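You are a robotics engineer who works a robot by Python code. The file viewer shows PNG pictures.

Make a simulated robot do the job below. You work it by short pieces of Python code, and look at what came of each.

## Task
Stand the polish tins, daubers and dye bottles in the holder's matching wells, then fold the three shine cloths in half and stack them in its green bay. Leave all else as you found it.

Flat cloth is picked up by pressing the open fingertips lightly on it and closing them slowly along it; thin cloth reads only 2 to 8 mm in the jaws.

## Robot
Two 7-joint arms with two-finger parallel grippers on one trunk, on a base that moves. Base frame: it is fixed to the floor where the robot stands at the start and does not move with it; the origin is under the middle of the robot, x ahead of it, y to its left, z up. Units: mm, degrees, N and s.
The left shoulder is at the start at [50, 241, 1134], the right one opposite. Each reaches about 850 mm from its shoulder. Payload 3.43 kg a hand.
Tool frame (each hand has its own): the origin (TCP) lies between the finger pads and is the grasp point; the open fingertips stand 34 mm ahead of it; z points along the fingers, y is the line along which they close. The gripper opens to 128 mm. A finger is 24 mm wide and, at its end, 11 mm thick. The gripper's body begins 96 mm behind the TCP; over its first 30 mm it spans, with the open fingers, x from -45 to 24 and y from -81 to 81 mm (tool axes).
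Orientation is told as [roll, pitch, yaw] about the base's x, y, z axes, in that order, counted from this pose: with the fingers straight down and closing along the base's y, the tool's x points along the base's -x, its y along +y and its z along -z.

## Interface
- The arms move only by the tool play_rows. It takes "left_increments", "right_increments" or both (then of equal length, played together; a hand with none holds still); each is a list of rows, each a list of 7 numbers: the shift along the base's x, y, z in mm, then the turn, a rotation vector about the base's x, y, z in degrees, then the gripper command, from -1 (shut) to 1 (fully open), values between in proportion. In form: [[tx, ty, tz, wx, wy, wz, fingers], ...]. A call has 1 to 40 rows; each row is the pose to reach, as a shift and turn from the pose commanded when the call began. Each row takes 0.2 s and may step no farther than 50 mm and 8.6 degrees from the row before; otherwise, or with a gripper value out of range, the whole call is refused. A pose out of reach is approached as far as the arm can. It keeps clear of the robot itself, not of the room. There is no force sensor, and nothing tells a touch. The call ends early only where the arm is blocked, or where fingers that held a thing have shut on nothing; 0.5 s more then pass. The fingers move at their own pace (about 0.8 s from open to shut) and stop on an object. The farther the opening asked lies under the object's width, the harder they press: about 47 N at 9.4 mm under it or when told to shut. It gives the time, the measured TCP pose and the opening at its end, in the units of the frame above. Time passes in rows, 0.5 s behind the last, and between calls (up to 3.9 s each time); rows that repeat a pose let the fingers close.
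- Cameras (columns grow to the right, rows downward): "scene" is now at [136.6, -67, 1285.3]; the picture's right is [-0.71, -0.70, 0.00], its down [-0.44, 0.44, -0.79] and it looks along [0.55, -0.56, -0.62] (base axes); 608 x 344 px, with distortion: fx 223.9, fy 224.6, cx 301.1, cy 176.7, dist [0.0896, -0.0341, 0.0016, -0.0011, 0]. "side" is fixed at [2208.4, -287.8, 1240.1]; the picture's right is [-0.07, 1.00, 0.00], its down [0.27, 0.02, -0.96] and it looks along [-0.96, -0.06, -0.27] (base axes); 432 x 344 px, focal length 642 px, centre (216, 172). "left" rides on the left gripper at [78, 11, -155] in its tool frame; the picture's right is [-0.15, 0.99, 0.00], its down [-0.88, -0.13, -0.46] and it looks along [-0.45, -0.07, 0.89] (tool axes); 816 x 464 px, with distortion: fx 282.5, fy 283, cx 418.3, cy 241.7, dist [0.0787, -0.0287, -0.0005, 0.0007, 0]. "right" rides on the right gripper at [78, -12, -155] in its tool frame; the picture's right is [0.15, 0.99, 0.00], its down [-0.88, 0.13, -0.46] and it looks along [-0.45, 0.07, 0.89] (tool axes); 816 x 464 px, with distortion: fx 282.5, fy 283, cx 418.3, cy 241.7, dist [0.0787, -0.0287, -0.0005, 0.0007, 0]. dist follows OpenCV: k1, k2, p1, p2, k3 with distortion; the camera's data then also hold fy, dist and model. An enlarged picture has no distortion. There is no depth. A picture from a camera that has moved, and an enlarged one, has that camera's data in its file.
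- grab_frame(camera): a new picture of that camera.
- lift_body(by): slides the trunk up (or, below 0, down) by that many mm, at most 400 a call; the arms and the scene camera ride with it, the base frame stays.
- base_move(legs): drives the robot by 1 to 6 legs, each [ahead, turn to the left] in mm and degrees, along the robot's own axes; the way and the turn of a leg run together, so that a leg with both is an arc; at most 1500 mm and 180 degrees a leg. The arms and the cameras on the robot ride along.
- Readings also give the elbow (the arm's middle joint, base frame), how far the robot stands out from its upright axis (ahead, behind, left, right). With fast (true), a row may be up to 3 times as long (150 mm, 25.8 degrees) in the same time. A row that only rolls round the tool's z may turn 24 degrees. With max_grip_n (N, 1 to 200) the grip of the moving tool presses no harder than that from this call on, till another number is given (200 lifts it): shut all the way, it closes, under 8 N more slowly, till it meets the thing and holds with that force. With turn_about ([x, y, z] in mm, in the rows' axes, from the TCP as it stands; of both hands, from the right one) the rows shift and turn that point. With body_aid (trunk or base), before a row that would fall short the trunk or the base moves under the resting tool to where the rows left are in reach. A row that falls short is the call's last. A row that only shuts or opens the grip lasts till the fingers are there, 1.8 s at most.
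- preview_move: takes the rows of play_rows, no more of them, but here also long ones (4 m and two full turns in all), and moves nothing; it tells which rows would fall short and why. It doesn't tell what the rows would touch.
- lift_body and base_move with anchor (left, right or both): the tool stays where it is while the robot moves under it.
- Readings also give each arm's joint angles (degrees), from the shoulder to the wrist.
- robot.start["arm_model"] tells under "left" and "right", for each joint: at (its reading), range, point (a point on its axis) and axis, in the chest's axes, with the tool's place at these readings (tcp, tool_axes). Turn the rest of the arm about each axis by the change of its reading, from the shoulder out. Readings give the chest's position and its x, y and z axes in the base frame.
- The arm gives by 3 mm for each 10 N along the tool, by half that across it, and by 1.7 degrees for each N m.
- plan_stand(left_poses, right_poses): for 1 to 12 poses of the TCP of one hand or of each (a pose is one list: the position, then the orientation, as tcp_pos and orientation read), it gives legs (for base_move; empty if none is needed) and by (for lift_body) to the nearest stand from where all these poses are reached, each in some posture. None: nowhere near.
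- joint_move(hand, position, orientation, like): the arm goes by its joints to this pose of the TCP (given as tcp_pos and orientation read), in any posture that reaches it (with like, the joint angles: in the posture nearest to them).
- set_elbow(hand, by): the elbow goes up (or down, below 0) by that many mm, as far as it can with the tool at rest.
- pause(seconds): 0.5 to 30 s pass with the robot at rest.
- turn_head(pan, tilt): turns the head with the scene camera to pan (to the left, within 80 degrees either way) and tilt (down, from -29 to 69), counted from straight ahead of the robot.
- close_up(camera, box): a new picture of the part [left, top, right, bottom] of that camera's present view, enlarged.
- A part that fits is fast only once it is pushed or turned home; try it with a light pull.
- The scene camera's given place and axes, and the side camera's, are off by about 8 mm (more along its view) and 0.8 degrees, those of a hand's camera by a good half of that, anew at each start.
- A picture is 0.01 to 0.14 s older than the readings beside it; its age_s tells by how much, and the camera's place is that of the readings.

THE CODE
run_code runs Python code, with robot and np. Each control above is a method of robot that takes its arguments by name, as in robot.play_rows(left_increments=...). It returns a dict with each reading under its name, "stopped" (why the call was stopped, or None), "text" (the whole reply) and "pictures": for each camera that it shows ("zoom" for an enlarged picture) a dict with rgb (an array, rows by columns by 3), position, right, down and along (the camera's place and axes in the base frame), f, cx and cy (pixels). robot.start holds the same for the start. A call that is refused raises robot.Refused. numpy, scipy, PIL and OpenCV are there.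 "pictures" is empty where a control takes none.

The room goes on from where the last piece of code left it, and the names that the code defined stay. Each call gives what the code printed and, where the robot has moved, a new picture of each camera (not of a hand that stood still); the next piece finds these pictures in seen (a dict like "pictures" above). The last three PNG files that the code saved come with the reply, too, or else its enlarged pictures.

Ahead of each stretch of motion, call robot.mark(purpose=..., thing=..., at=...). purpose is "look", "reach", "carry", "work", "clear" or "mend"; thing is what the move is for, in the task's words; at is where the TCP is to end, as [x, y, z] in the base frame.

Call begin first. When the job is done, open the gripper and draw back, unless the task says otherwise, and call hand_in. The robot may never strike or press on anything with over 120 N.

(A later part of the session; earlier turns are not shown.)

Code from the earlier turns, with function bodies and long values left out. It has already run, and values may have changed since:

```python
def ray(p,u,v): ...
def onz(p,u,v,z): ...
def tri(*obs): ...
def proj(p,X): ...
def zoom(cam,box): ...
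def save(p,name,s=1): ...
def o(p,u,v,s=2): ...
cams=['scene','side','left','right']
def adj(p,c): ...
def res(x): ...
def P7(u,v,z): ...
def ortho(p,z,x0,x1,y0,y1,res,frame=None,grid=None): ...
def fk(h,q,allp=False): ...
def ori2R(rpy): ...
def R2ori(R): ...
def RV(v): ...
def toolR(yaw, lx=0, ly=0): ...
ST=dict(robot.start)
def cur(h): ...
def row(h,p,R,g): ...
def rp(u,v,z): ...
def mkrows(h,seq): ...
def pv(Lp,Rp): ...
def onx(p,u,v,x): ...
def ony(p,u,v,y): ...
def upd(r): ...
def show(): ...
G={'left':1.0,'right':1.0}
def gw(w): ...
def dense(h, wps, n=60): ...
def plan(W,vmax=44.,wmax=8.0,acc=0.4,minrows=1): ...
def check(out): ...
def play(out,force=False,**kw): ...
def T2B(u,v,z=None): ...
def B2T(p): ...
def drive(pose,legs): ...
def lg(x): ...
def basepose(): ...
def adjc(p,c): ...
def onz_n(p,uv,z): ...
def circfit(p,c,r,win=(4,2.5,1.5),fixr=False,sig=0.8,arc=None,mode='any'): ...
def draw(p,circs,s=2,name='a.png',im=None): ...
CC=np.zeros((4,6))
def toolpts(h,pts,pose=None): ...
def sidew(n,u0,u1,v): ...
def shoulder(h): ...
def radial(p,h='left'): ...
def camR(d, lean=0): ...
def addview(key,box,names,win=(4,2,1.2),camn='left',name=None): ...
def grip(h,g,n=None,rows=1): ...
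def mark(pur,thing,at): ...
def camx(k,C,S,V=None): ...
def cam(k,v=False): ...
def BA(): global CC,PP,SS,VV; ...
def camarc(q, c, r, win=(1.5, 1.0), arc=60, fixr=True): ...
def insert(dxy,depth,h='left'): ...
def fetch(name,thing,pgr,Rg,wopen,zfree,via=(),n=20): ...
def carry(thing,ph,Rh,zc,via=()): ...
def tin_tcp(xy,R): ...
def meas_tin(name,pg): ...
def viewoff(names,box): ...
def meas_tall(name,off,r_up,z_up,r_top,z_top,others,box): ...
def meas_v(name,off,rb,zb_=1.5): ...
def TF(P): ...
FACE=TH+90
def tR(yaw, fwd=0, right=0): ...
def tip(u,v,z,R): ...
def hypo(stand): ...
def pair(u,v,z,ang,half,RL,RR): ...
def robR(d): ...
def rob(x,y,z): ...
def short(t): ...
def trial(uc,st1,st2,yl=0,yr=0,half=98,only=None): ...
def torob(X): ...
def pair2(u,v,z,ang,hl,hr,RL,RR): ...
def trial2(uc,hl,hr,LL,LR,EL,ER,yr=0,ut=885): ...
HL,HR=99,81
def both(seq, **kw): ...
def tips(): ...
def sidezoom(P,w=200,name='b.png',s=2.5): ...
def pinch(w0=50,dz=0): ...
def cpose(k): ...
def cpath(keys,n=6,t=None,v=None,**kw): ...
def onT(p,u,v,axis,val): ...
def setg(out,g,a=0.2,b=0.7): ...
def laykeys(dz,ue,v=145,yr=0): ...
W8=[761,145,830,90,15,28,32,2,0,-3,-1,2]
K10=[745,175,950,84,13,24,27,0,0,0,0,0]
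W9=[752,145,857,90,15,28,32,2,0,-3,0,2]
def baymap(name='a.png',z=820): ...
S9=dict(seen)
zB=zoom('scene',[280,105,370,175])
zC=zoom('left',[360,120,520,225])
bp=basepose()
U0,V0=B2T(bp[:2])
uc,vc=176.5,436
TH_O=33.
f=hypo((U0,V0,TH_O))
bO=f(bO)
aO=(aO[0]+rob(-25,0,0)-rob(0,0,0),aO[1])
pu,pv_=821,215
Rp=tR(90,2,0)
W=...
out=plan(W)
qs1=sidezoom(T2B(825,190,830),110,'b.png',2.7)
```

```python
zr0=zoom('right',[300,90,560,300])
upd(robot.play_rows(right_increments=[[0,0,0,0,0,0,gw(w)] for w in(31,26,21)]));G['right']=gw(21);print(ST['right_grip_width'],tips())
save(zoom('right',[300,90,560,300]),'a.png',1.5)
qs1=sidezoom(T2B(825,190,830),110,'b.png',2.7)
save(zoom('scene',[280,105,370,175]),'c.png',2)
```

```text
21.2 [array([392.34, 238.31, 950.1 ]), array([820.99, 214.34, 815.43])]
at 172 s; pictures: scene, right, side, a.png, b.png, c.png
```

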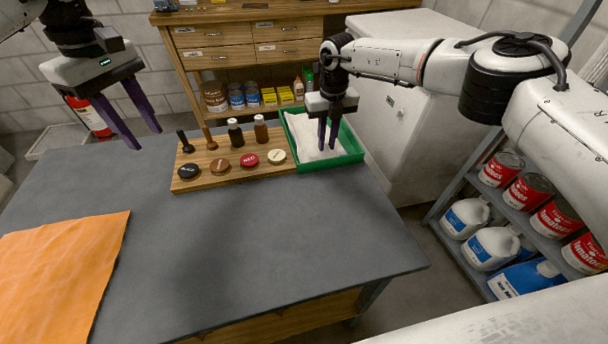

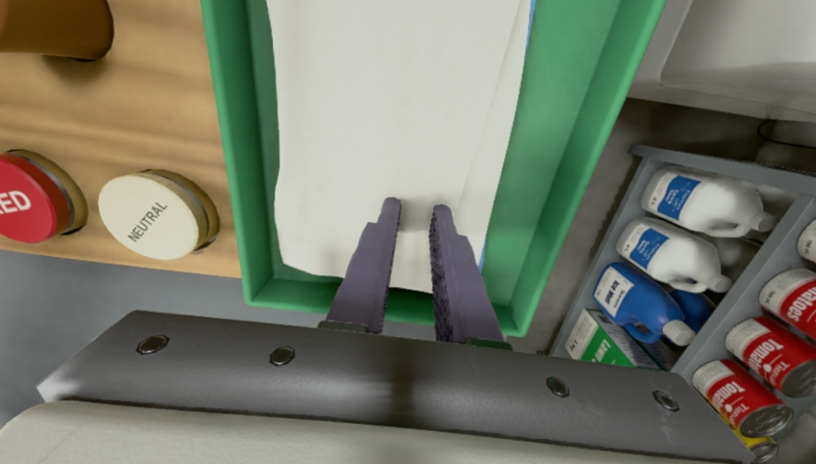

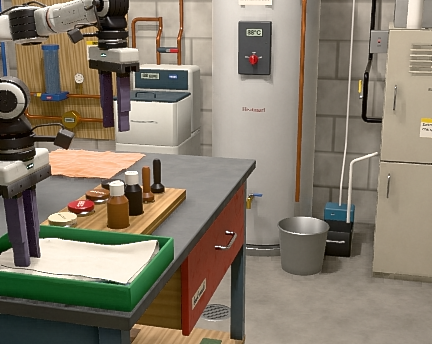

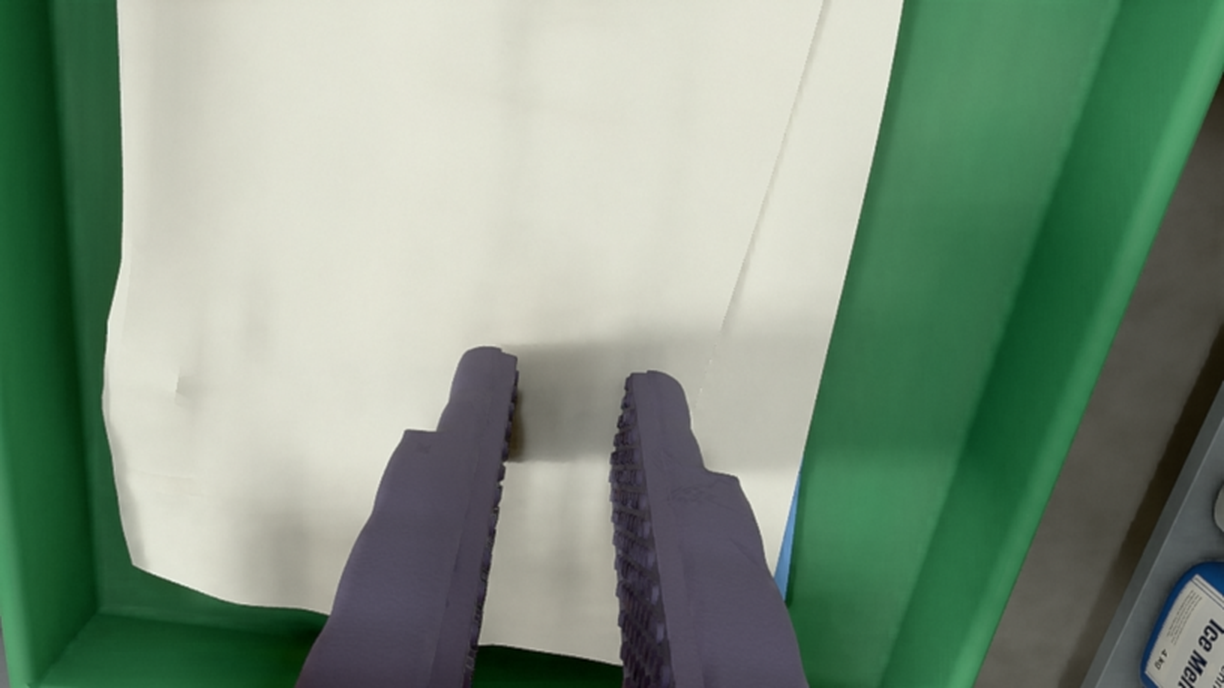

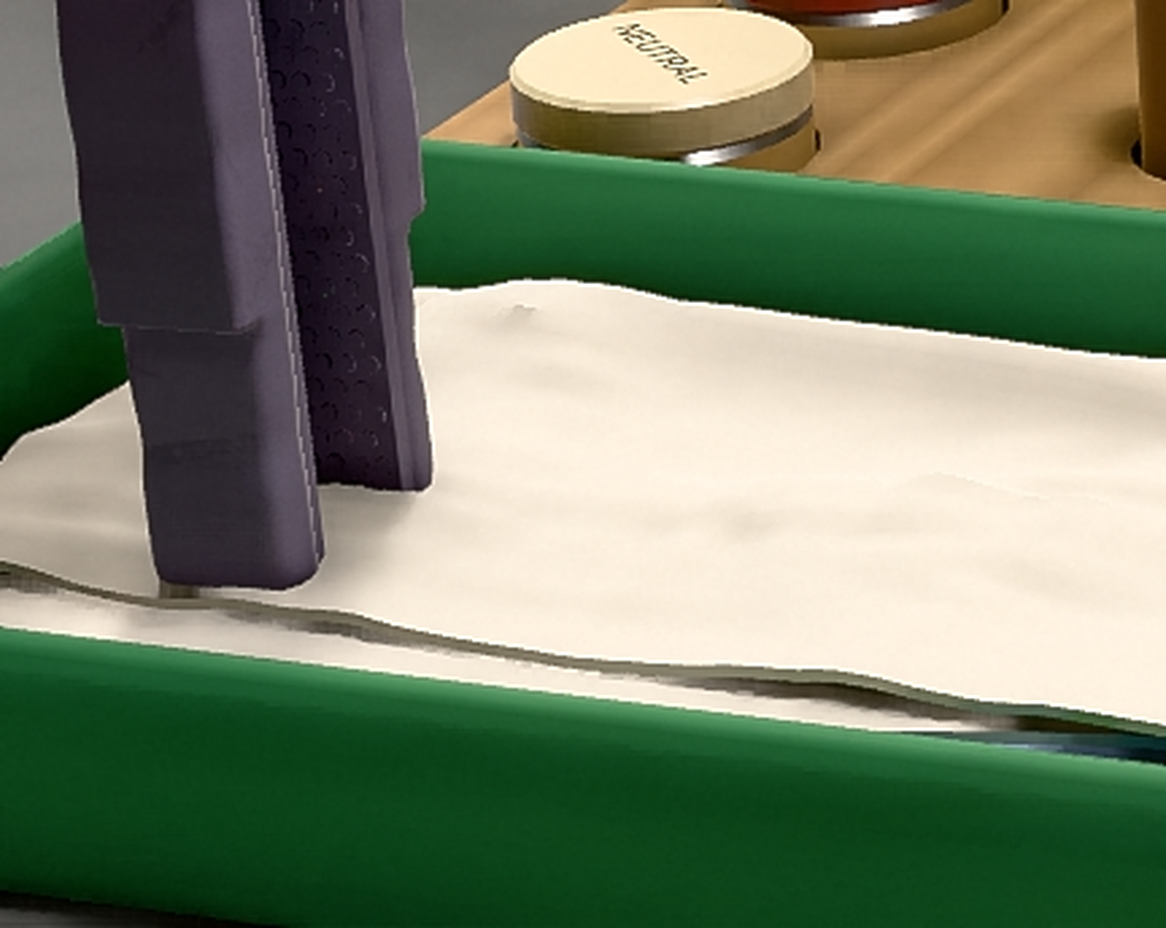

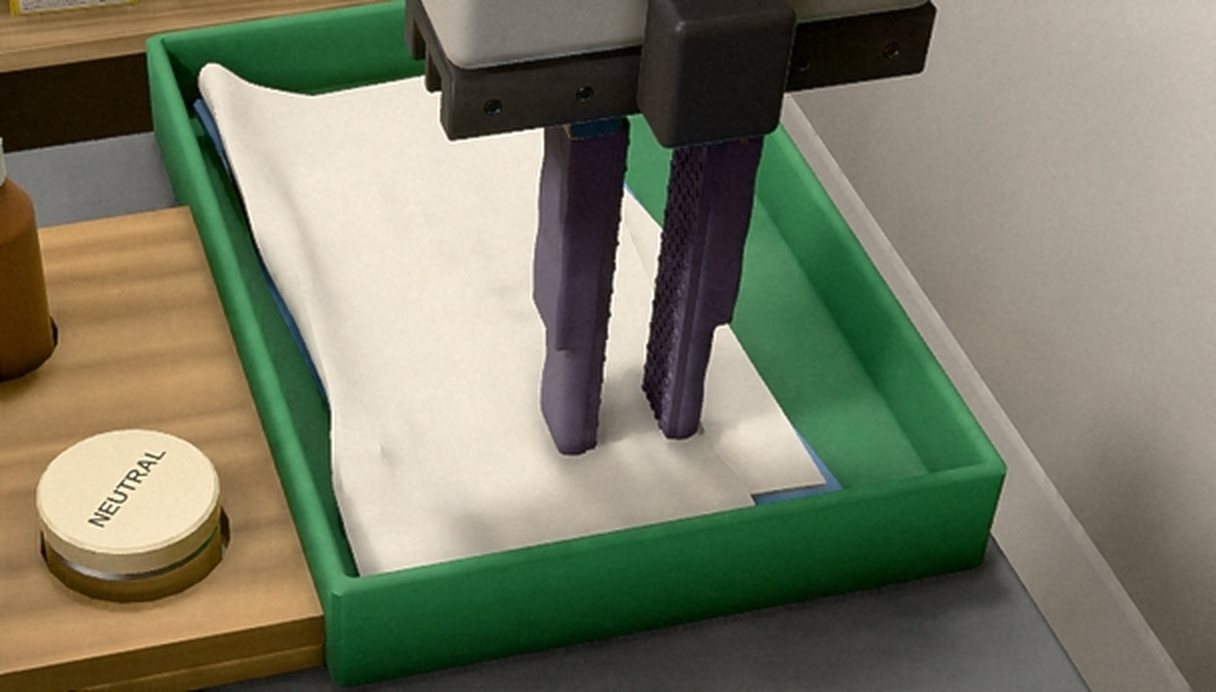

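```python
def dT(du,dv,dz=0):return [float(x) for x in np.r_[T2B(du,dv)-T2B(0,0),dz]]
g=G['right']
rows=[dT(0,0,-1.2)+[0,0,0,g]]+[dT(10*t,-9*t,-1.2)+[0,0,3*t,g] for t in(0.25,0.6,0.9,1)]
upd(robot.play_rows(right_increments=rows));print(ST['right_grip_width'],tips())
save(zoom('right',[260,60,580,320]),'a.png',1.5)
qs1=sidezoom(T2B(825,150,830),170,'b.png',2.7)
save(zoom('scene',[280,105,370,175]),'c.png',2)
```

```text
21.2 [array([392.34, 238.31, 950.1 ]), array([830.82, 205.83, 814.92])]
at 174 s; pictures: scene, right, side, a.png, b.png, c.png
```

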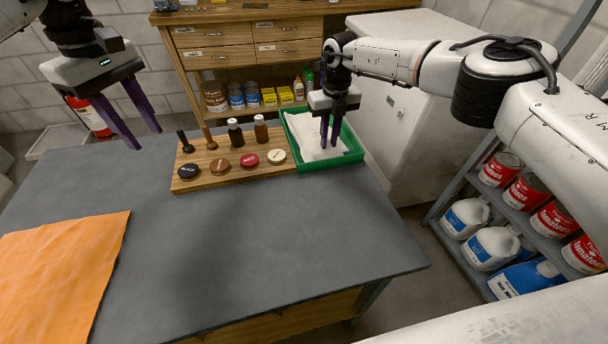

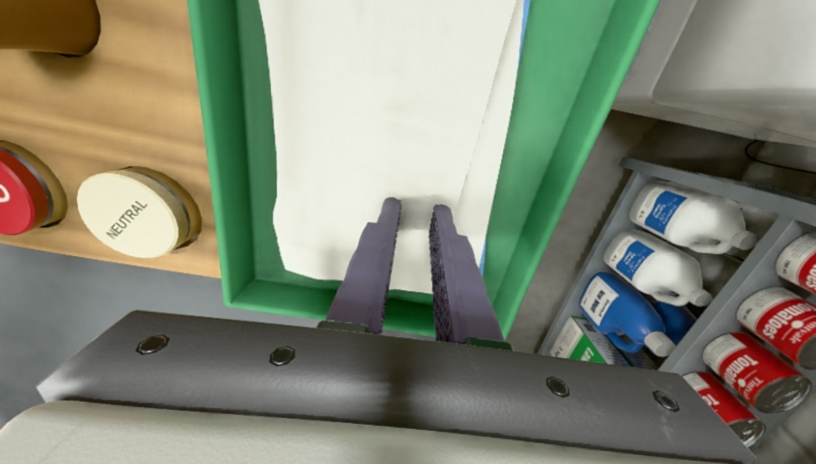

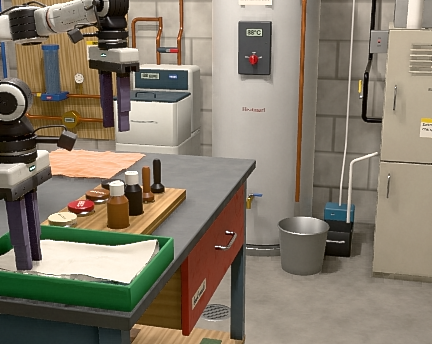

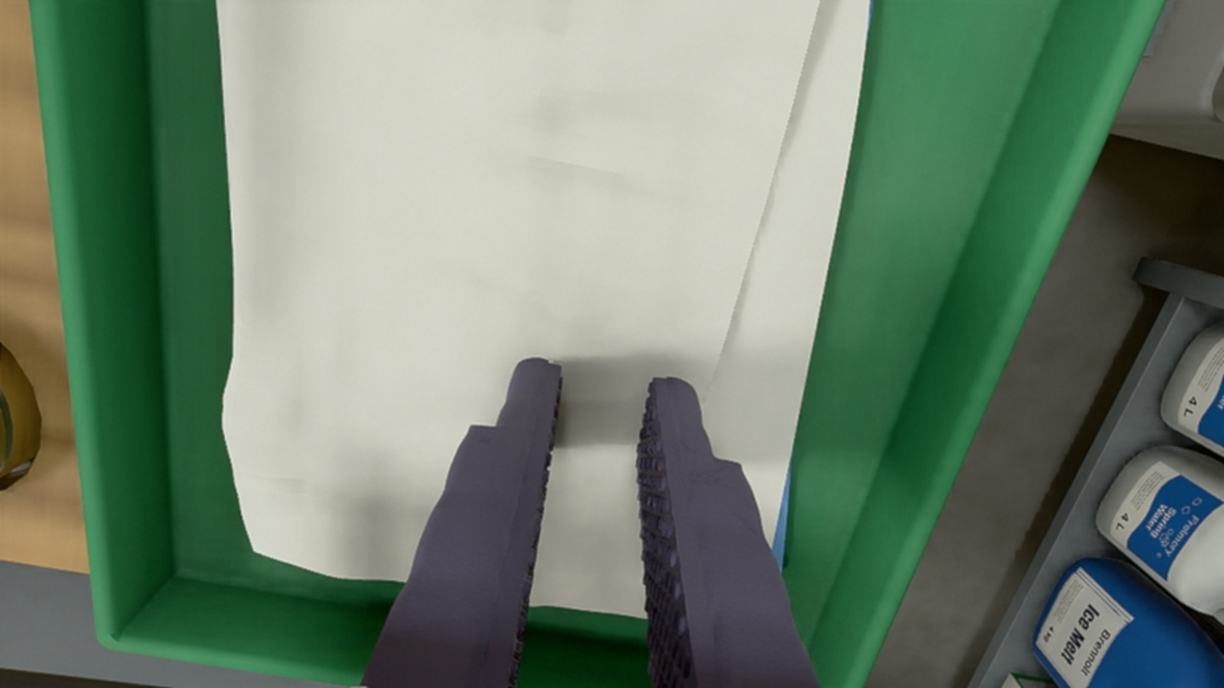

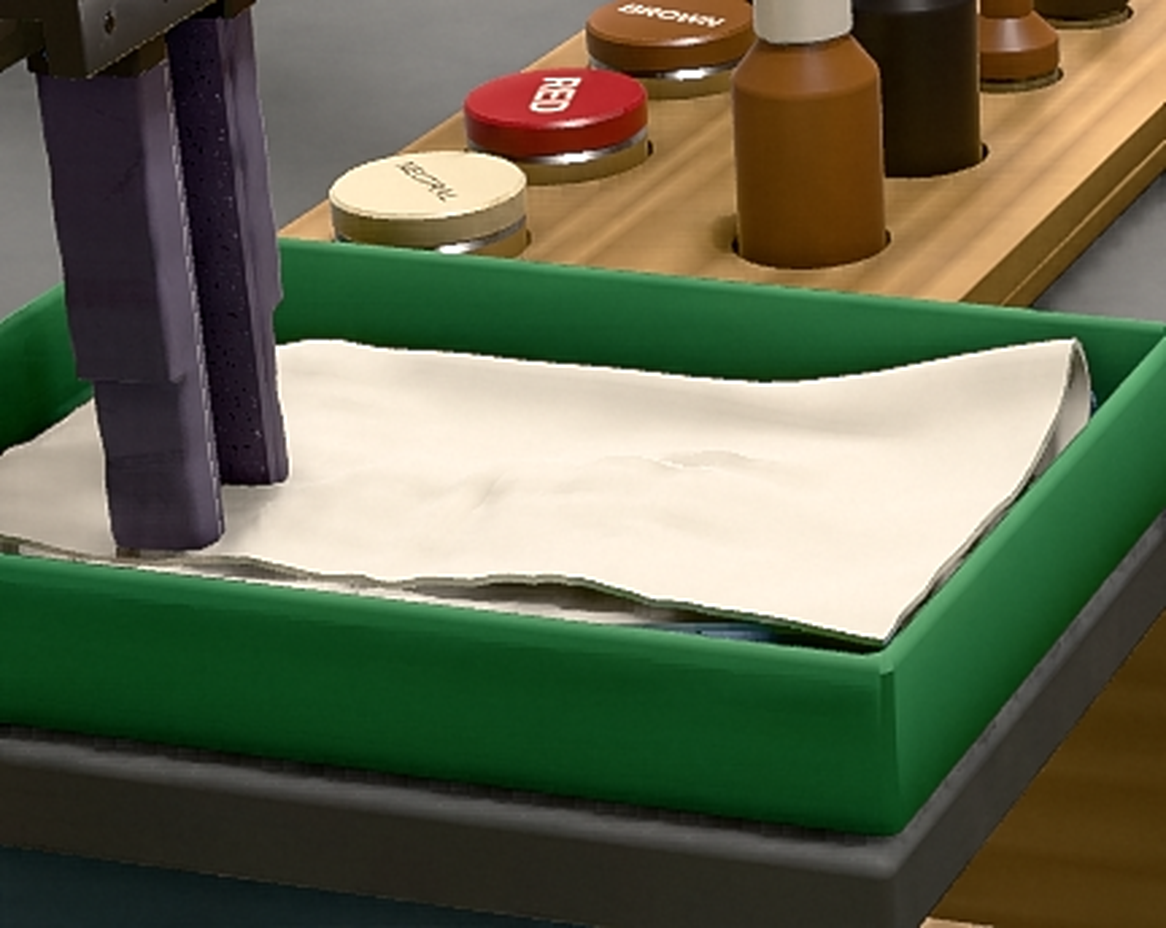

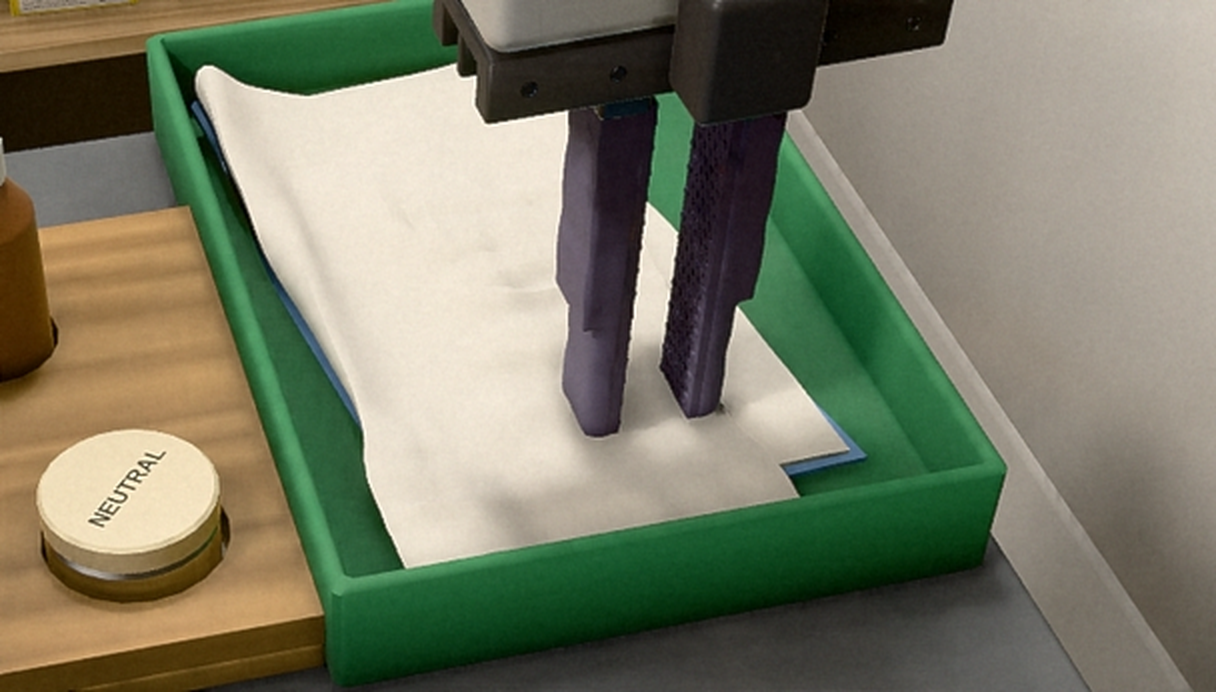

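```python
upd(robot.play_rows(right_increments=[[0,0,0,0,0,0,gw(w)] for w in(17,13)]+[[0,0,0,0,0,0,-1]]));G['right']=-1.;print(ST['right_grip_width'],tips())
save(zoom('right',[260,60,580,320]),'a.png',1.5)
qs1=sidezoom(T2B(825,190,830),110,'b.png',2.7)
save(zoom('scene',[280,105,370,175]),'c.png',2)
```

```text
0.9 [array([392.24, 238.33, 950.1 ]), array([831.19, 205.36, 814.72])]
at 180 s; pictures: scene, right, side, a.png, b.png, c.png
```

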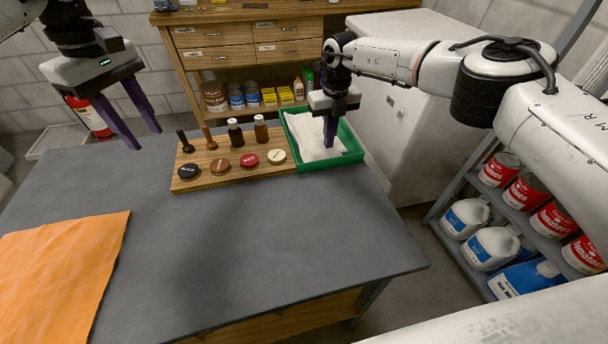

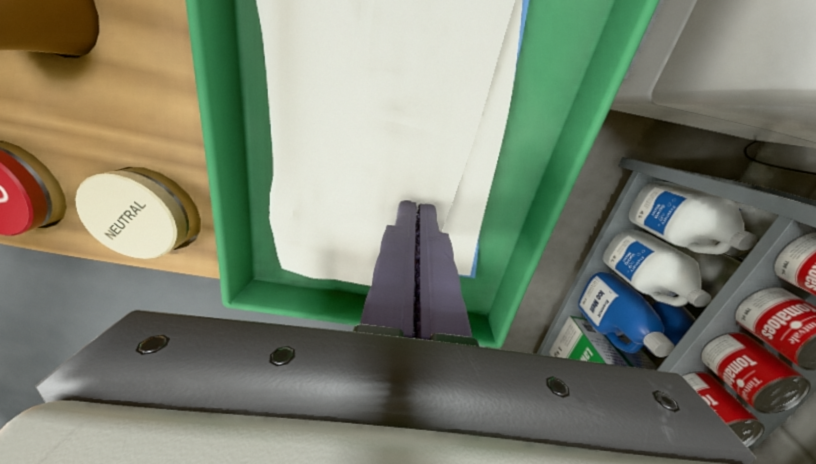

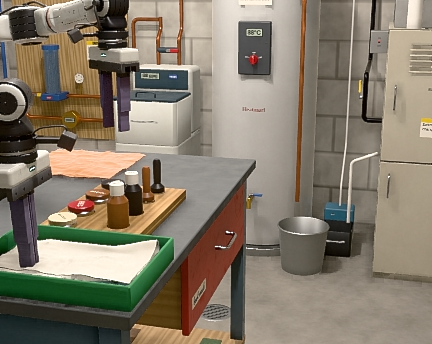

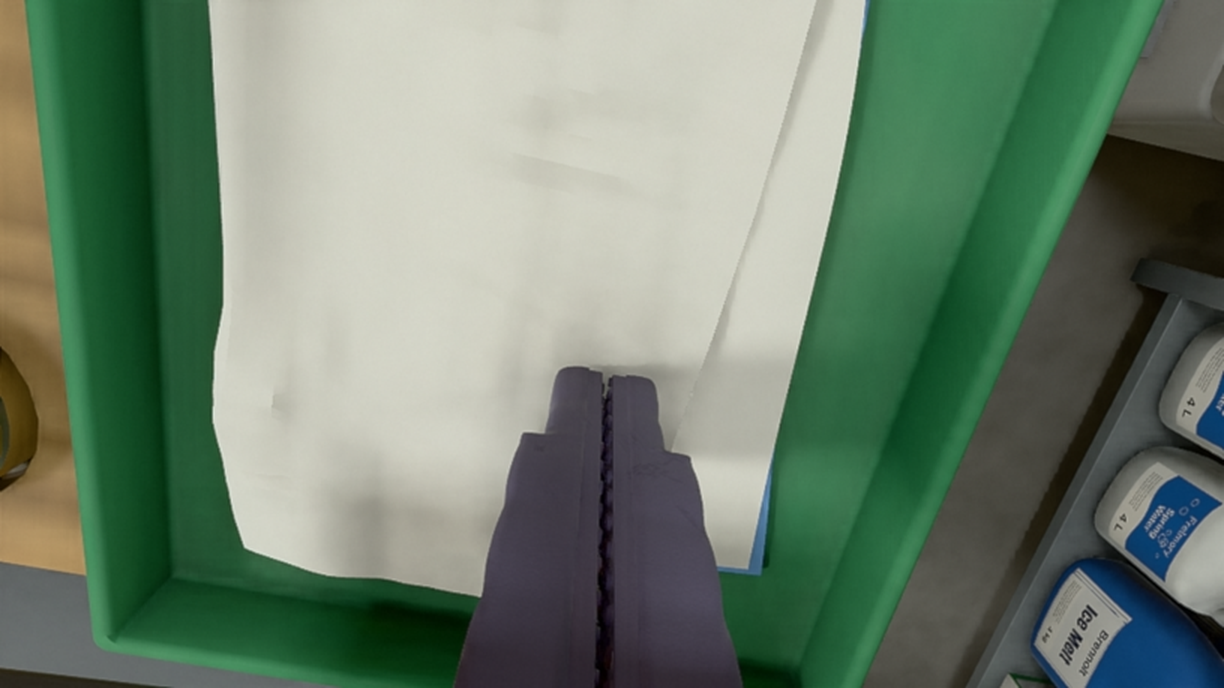

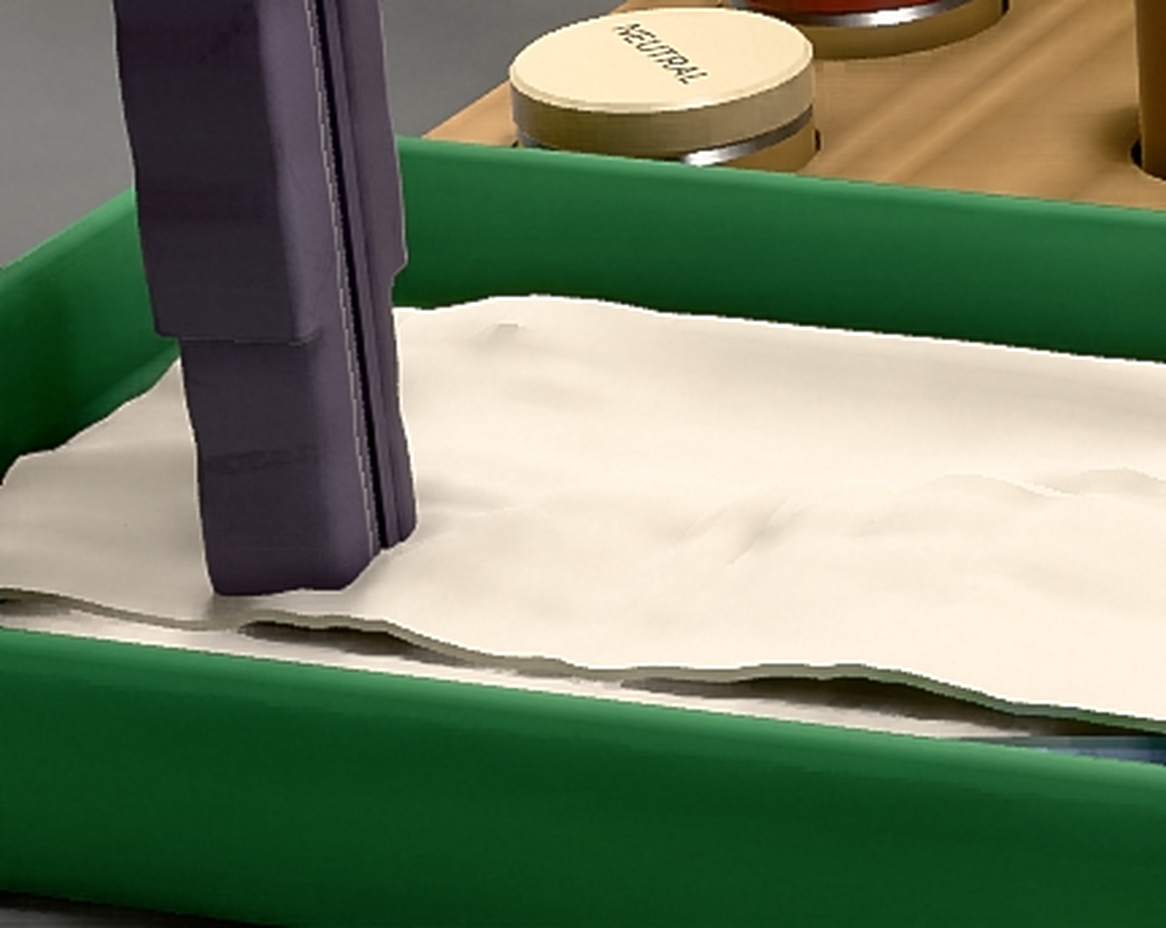

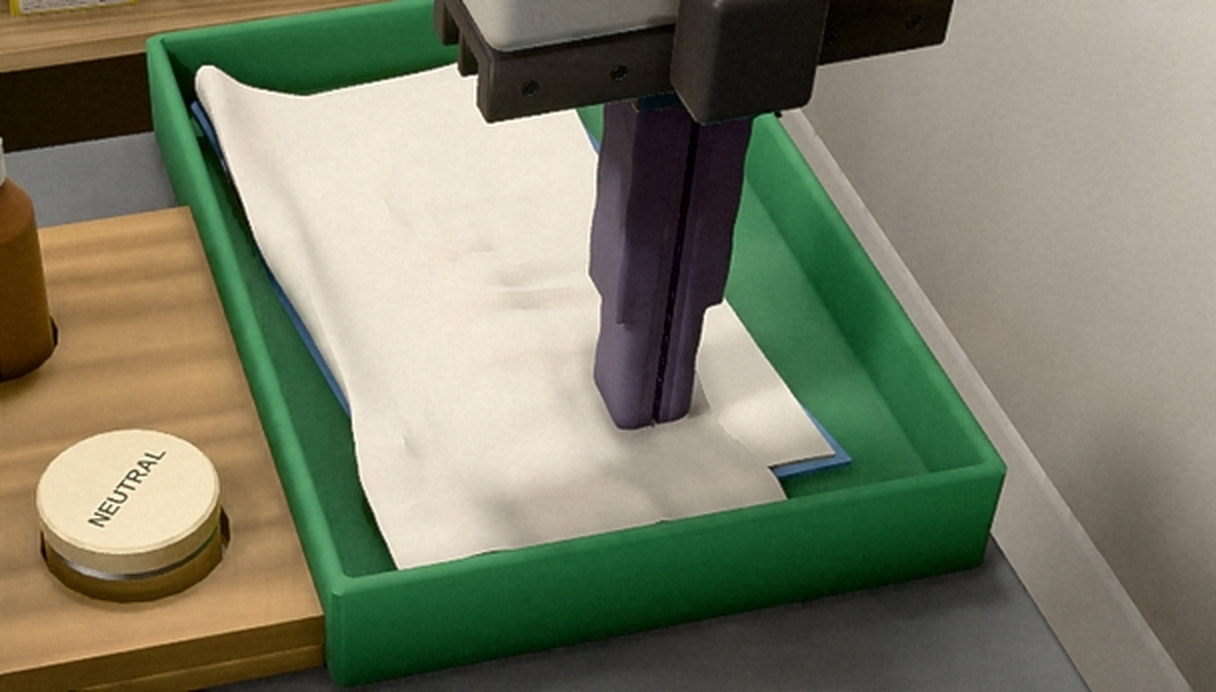

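```python
Rp=tR(90,2,0)
mark('mend','white shine cloth',tip(825,235,870,Rp)[0])
out=plan({'right':[dict(p=cur('right')[0]+[0,0,22],r=10),dict(p=tip(825,238,870,Rp)[0],R=Rp,g=gw(44))]});play(out)
zr=zoom('right',[240,0,600,320]);qr=adjc(zr,CC[3]);zB=zoom('scene',[275,100,375,178]);qB=adjc(zB,CC[0])
save(np.hstack([ortho(qr,816,700,920,-300,10,0.33,TF,20),ortho(qB,816,700,920,-300,10,0.33,TF,20)]),'a.png')
qs1=sidezoom(T2B(825,150,830),190,'b.png',2.7)
```

```text
right rows 4 err [0.01 0.18 0.02] deg 0.17 w 44.0
at 182 s; pictures: scene, right, side, a.png, b.png
```

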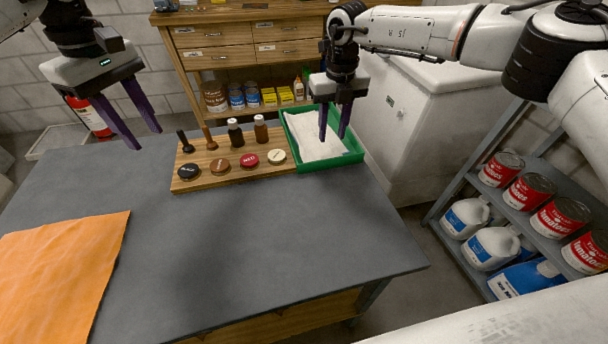

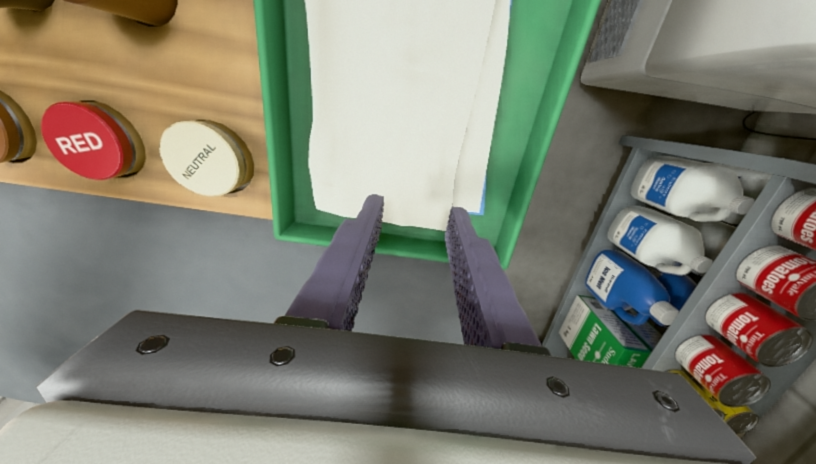

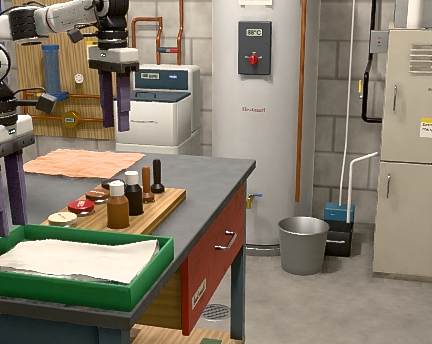

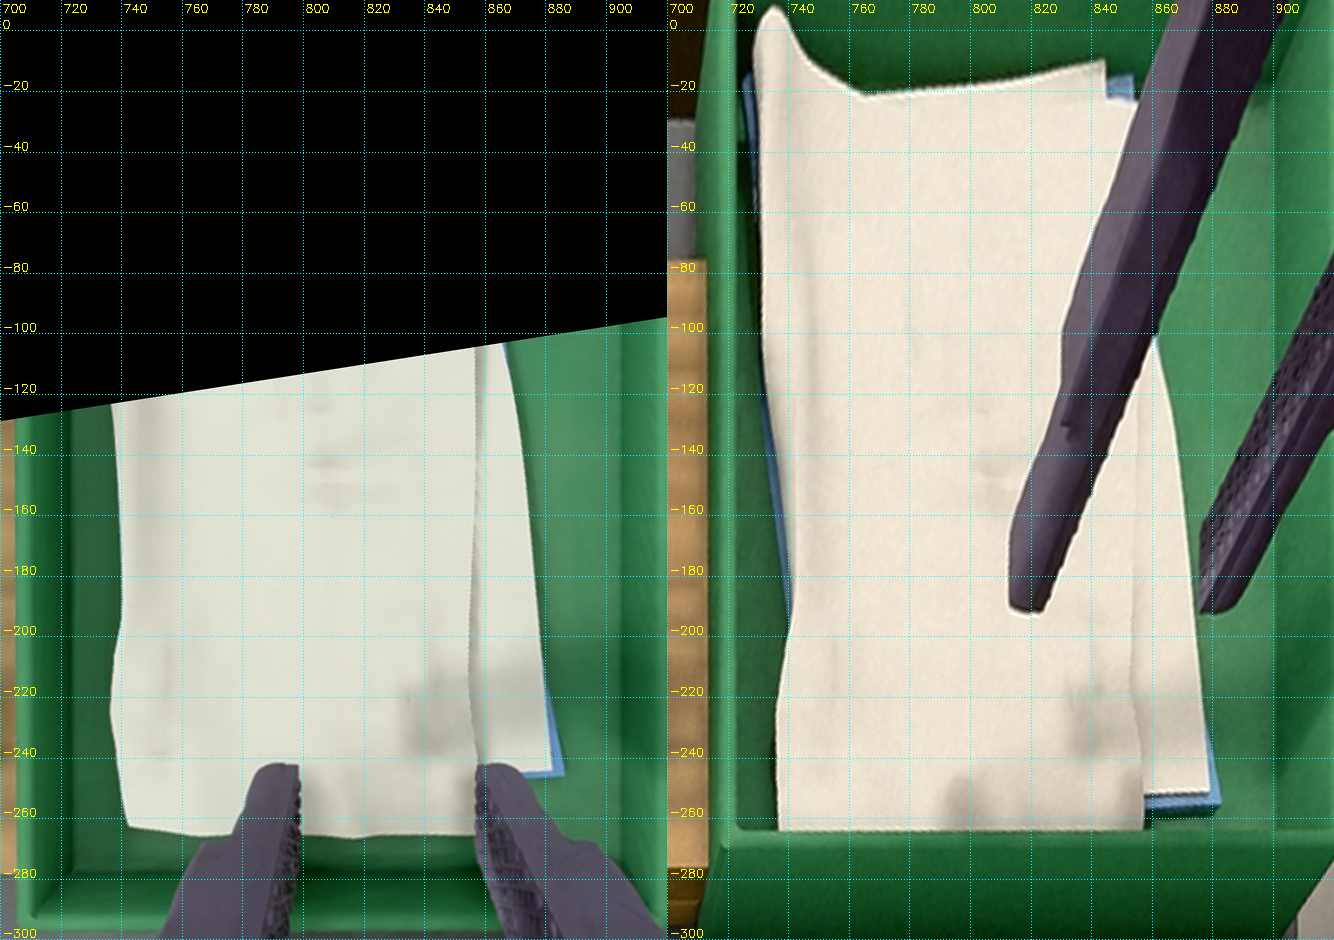

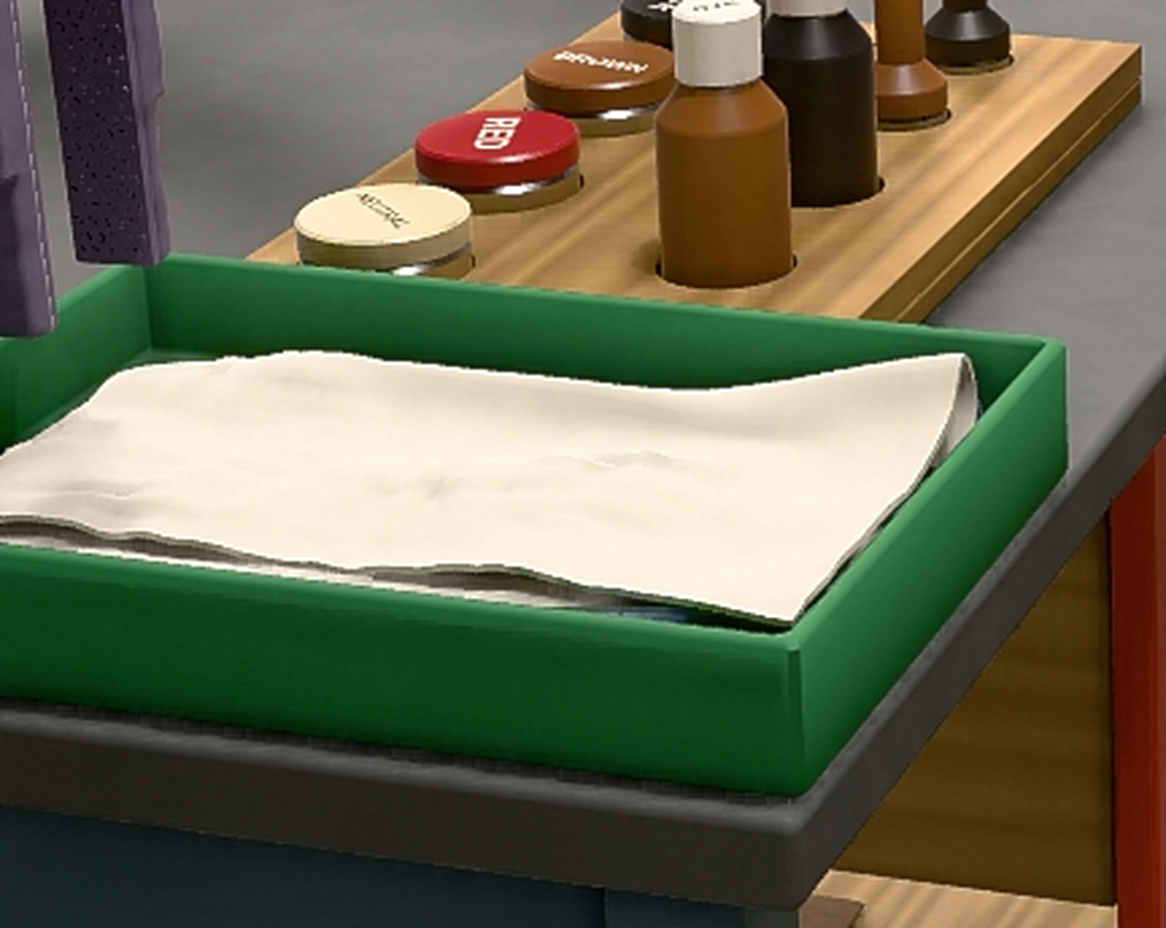

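```python
p0=cur('right')[0]
mark('reach','orange shine cloth',T2B(257.5,436,832.5))
bO2=(bO[0]+rob(-15,-10,0)-rob(0,0,0),bO[1])
play(plan({'right':[dict(p=p0*0.85+0.15*bO2[0]+[0,0,62],R=tR(82),r=60),dict(p=bO2[0],R=bO2[1],g=gw(50))]}))
upd(robot.base_move(legs=[[0,TH_O]]));show();bp=basepose();print(B2T(bp[:2]),bp[2]-FACE,tips())
```

```text
right rows 18 err [-0.34 -0.4  -0.4 ] deg 0.29 w 50.2
left [491.4, -768.2, 983.8] [0.0, 0.0, 169.6] w 49.3 q [96.2, 22.4, -83.2, 50.4, -91.4, 100.7, -94.9]
right [671.0, -787.2, 983.8] [-0.2, -0.1, 173.8] w 50.2 q [113.0, -10.0, -115.5, 50.5, -53.9, 83.7, 172.2]
base [934.3, -1243.9, 112.5] chest [929.7, -1247.6, 1130.3] t 187.8
[610.7  850.26] 33.64415825755617 [array([ 89.65, 462.39, 949.8 ]), array([269.54, 446.97, 949.8 ])]
at 188 s; pictures: scene, right, left, side
```

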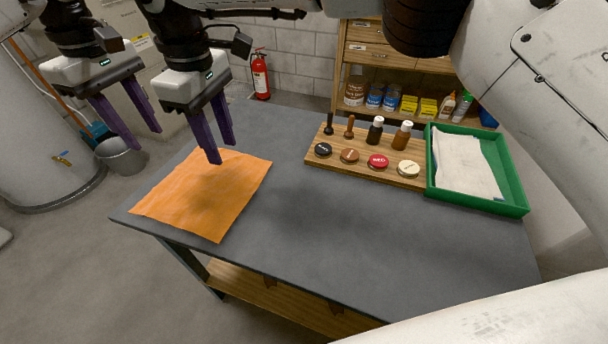

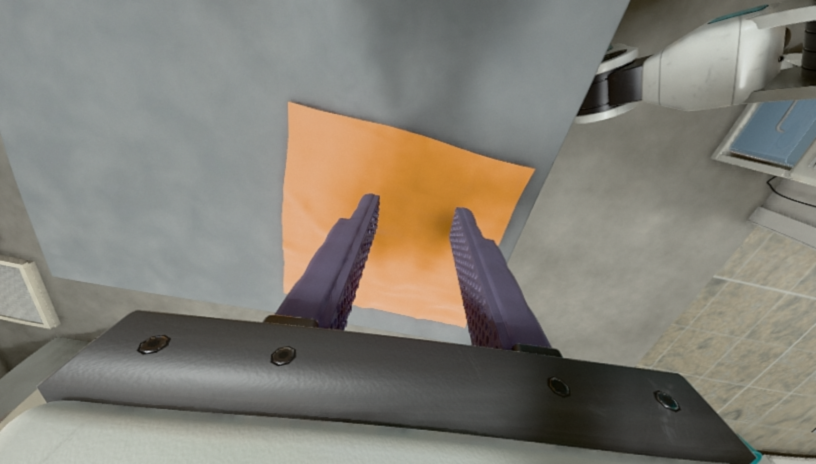

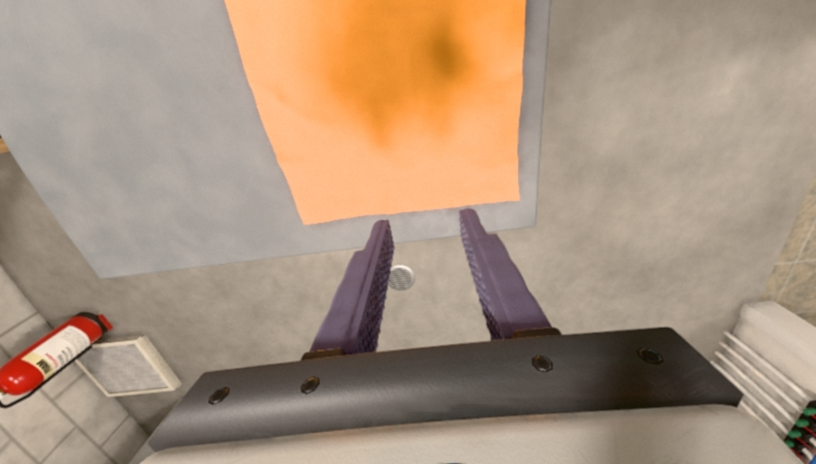

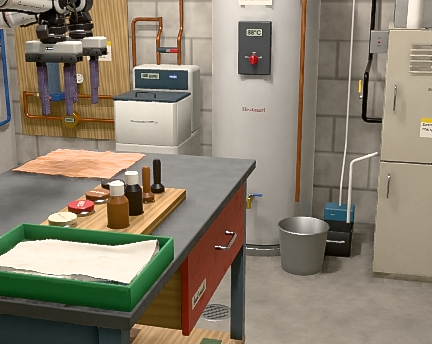

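```python
S10=dict(seen)
ims=[ortho(adjc(S10[c],CC[cams.index(c)]),802,30,330,-600,-280,0.6,TF,50) for c in('left','right','scene')];save(np.hstack(ims),'a.png')
for c in('left','right','scene'):
    im=ortho(adjc(S10[c],CC[cams.index(c)]),802,30,330,-600,-280,0.5,TF).astype(int);m=(im[...,0]-im[...,2])>45
    for u in(60,80,130,177,220,258,292):
        col=np.where(m[:,int((u-30)/0.5)])[0]
        if len(col):print(c,u,280+col.min()*.5,280+col.max()*.5,280+(col.min()+col.max())*.25)
uc,vc=176.5,436
for yr in(4,8):
    keys=[[uc+2,vc+4,860,0,0,0,0,0,yr,0,0,0],[uc,vc,797,0,0,0,0,0,yr,0,0,0],[uc+2,vc,900,0,0,0,0,0,yr,0,0,0],[uc+30,vc+8,975,3,0,0,0,0,yr,0,0,0]]
    print(yr,short(check(cpath(keys,n=3))))
```

```text
left 60 301.5 573.5 437.5
left 80 301.0 572.0 436.5
left 130 298.0 571.0 434.5
left 177 297.5 573.0 435.25
left 220 299.0 573.0 436.0
left 258 302.5 416.0 359.25
right 60 304.0 571.0 437.5
right 80 302.5 565.0 433.75
right 130 300.0 538.5 419.25
right 177 298.5 514.5 406.5
right 220 300.5 571.5 436.0
right 258 304.0 572.5 438.25
right 292 304.0 575.5 439.75
scene 60 318.5 574.0 446.25
scene 80 327.0 571.0 449.0
scene 130 295.0 570.5 432.75
scene 177 295.5 571.5 433.5
scene 220 296.0 571.0 433.5
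scene 258 300.5 573.0 436.75
scene 292 300.5 575.5 438.0
4 OK
8 OK
at 188 s; pictures: scene, side, a.png
```

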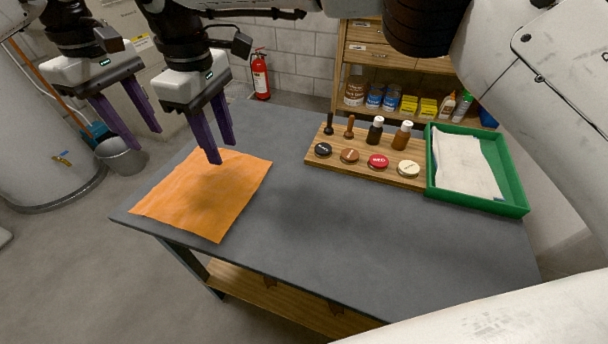

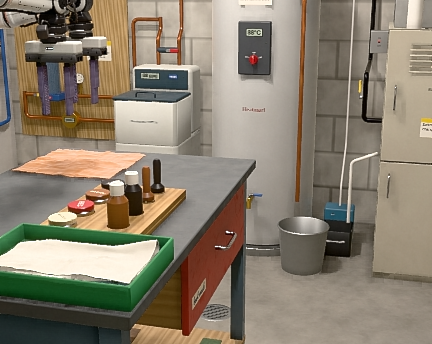

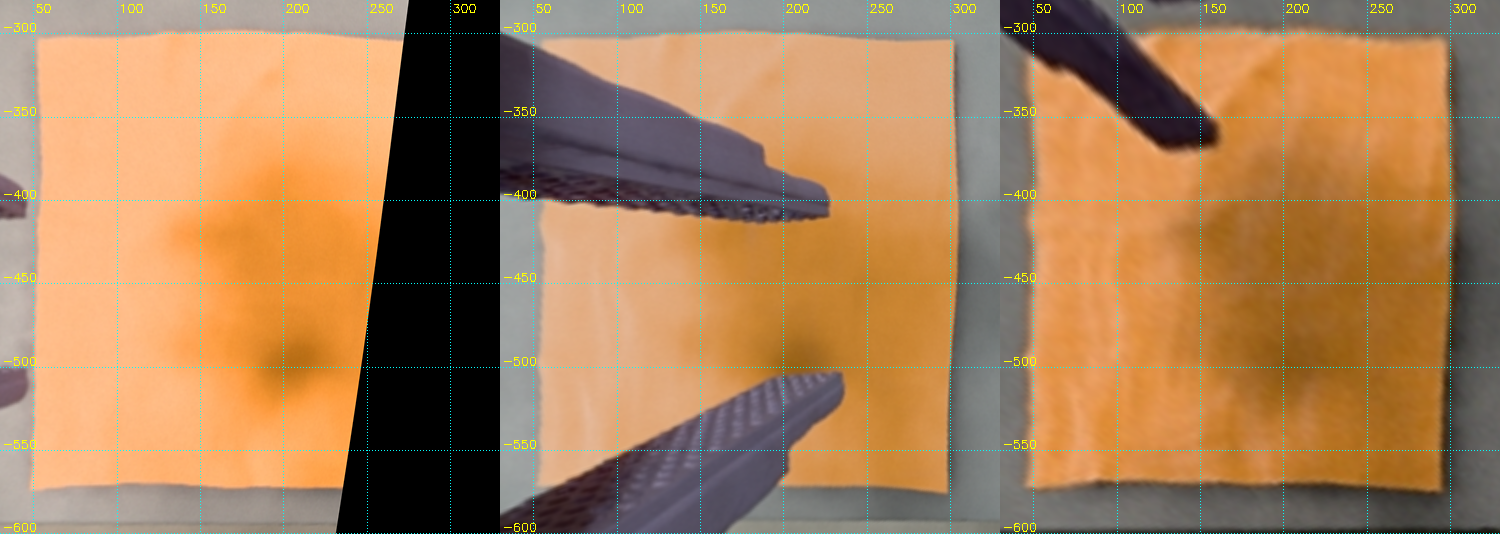

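```python
uc,vc,yr=176.,436.3,6
t0=tips();HLs=(HL,HR)
seq=[(*pair2(uc,vc,845,0,HL,HR,tR(0),tR(yr)),dict(r=35)),(*pair2(uc,vc,808,0,HL,HR,tR(0),tR(yr)),dict(v=0.6)),(*pair2(uc,vc,798.2,0,HL,HR,tR(0),tR(yr)),dict(v=0.15))]
seq=[(a,(b[0]+dT(0,0.7,-0.5),b[1]),o_) for a,b,o_ in seq]
mark('reach','orange shine cloth',seq[-1][0][0])
play(both(seq));print(tips(),ST['left_orientation'],ST['right_orientation'])
tz=[t[2] for t in tips()]
if min(tz)>799.6 and max(tz)<804:
    mark('work','orange shine cloth',cur('left')[0])
    r=pinch(50)
    if r.get('stopped') and min(ST['left_grip_width'],ST['right_grip_width'])>20:pinch(round(ST['left_grip_width']),-2.8)
P={c:robot.grab_frame(camera=c)['pictures'][c] for c in('left','right','scene')}
save(np.hstack([ortho(adjc(P[c],CC[cams.index(c)]),802,30,330,-600,-280,0.6,TF,50) for c in P]),'a.png')
for c in P:
    im=ortho(adjc(P[c],CC[cams.index(c)]),802,30,330,-600,-280,0.5,TF).astype(int);m=(im[...,0]-im[...,2])>45
    for u in(60,80,130,220,258,292):
        col=np.where(m[:,int((u-30)/0.5)])[0]
        if len(col):print(c,u,280+col.min()*.5,280+col.max()*.5,280+(col.min()+col.max())*.25)
```

```text
left rows 7 err [0.09 0.29 3.7 ] deg 0.1 w 49.3
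right rows 7 err [ 0.07 -0.59  3.2 ] deg 0.17 w 50.2
[array([ 77.04, 435.94, 801.9 ]), array([257.12, 437.51, 800.9 ])] [-0.1, 0.0, 169.1] [-0.1, -0.1, 175.0]
w 2.6 2.2 [array([ 77.15, 436.67, 801.8 ]), array([256.35, 436.07, 800.9 ])] 199.0
left 60 319.5 557.5 438.5
left 80 318.5 556.5 437.5
left 130 316.5 555.5 436.0
left 220 319.0 327.0 323.0
right 220 322.0 559.5 440.75
right 258 326.0 557.0 441.5
right 292 327.5 559.5 443.5
scene 60 336.0 559.0 447.5
scene 80 376.0 556.5 466.25
scene 130 412.0 556.0 484.0
scene 220 316.0 553.5 434.75
scene 258 321.0 556.0 438.5
scene 292 323.0 557.0 440.0
at 199 s; pictures: scene, right, left, side, a.png
```

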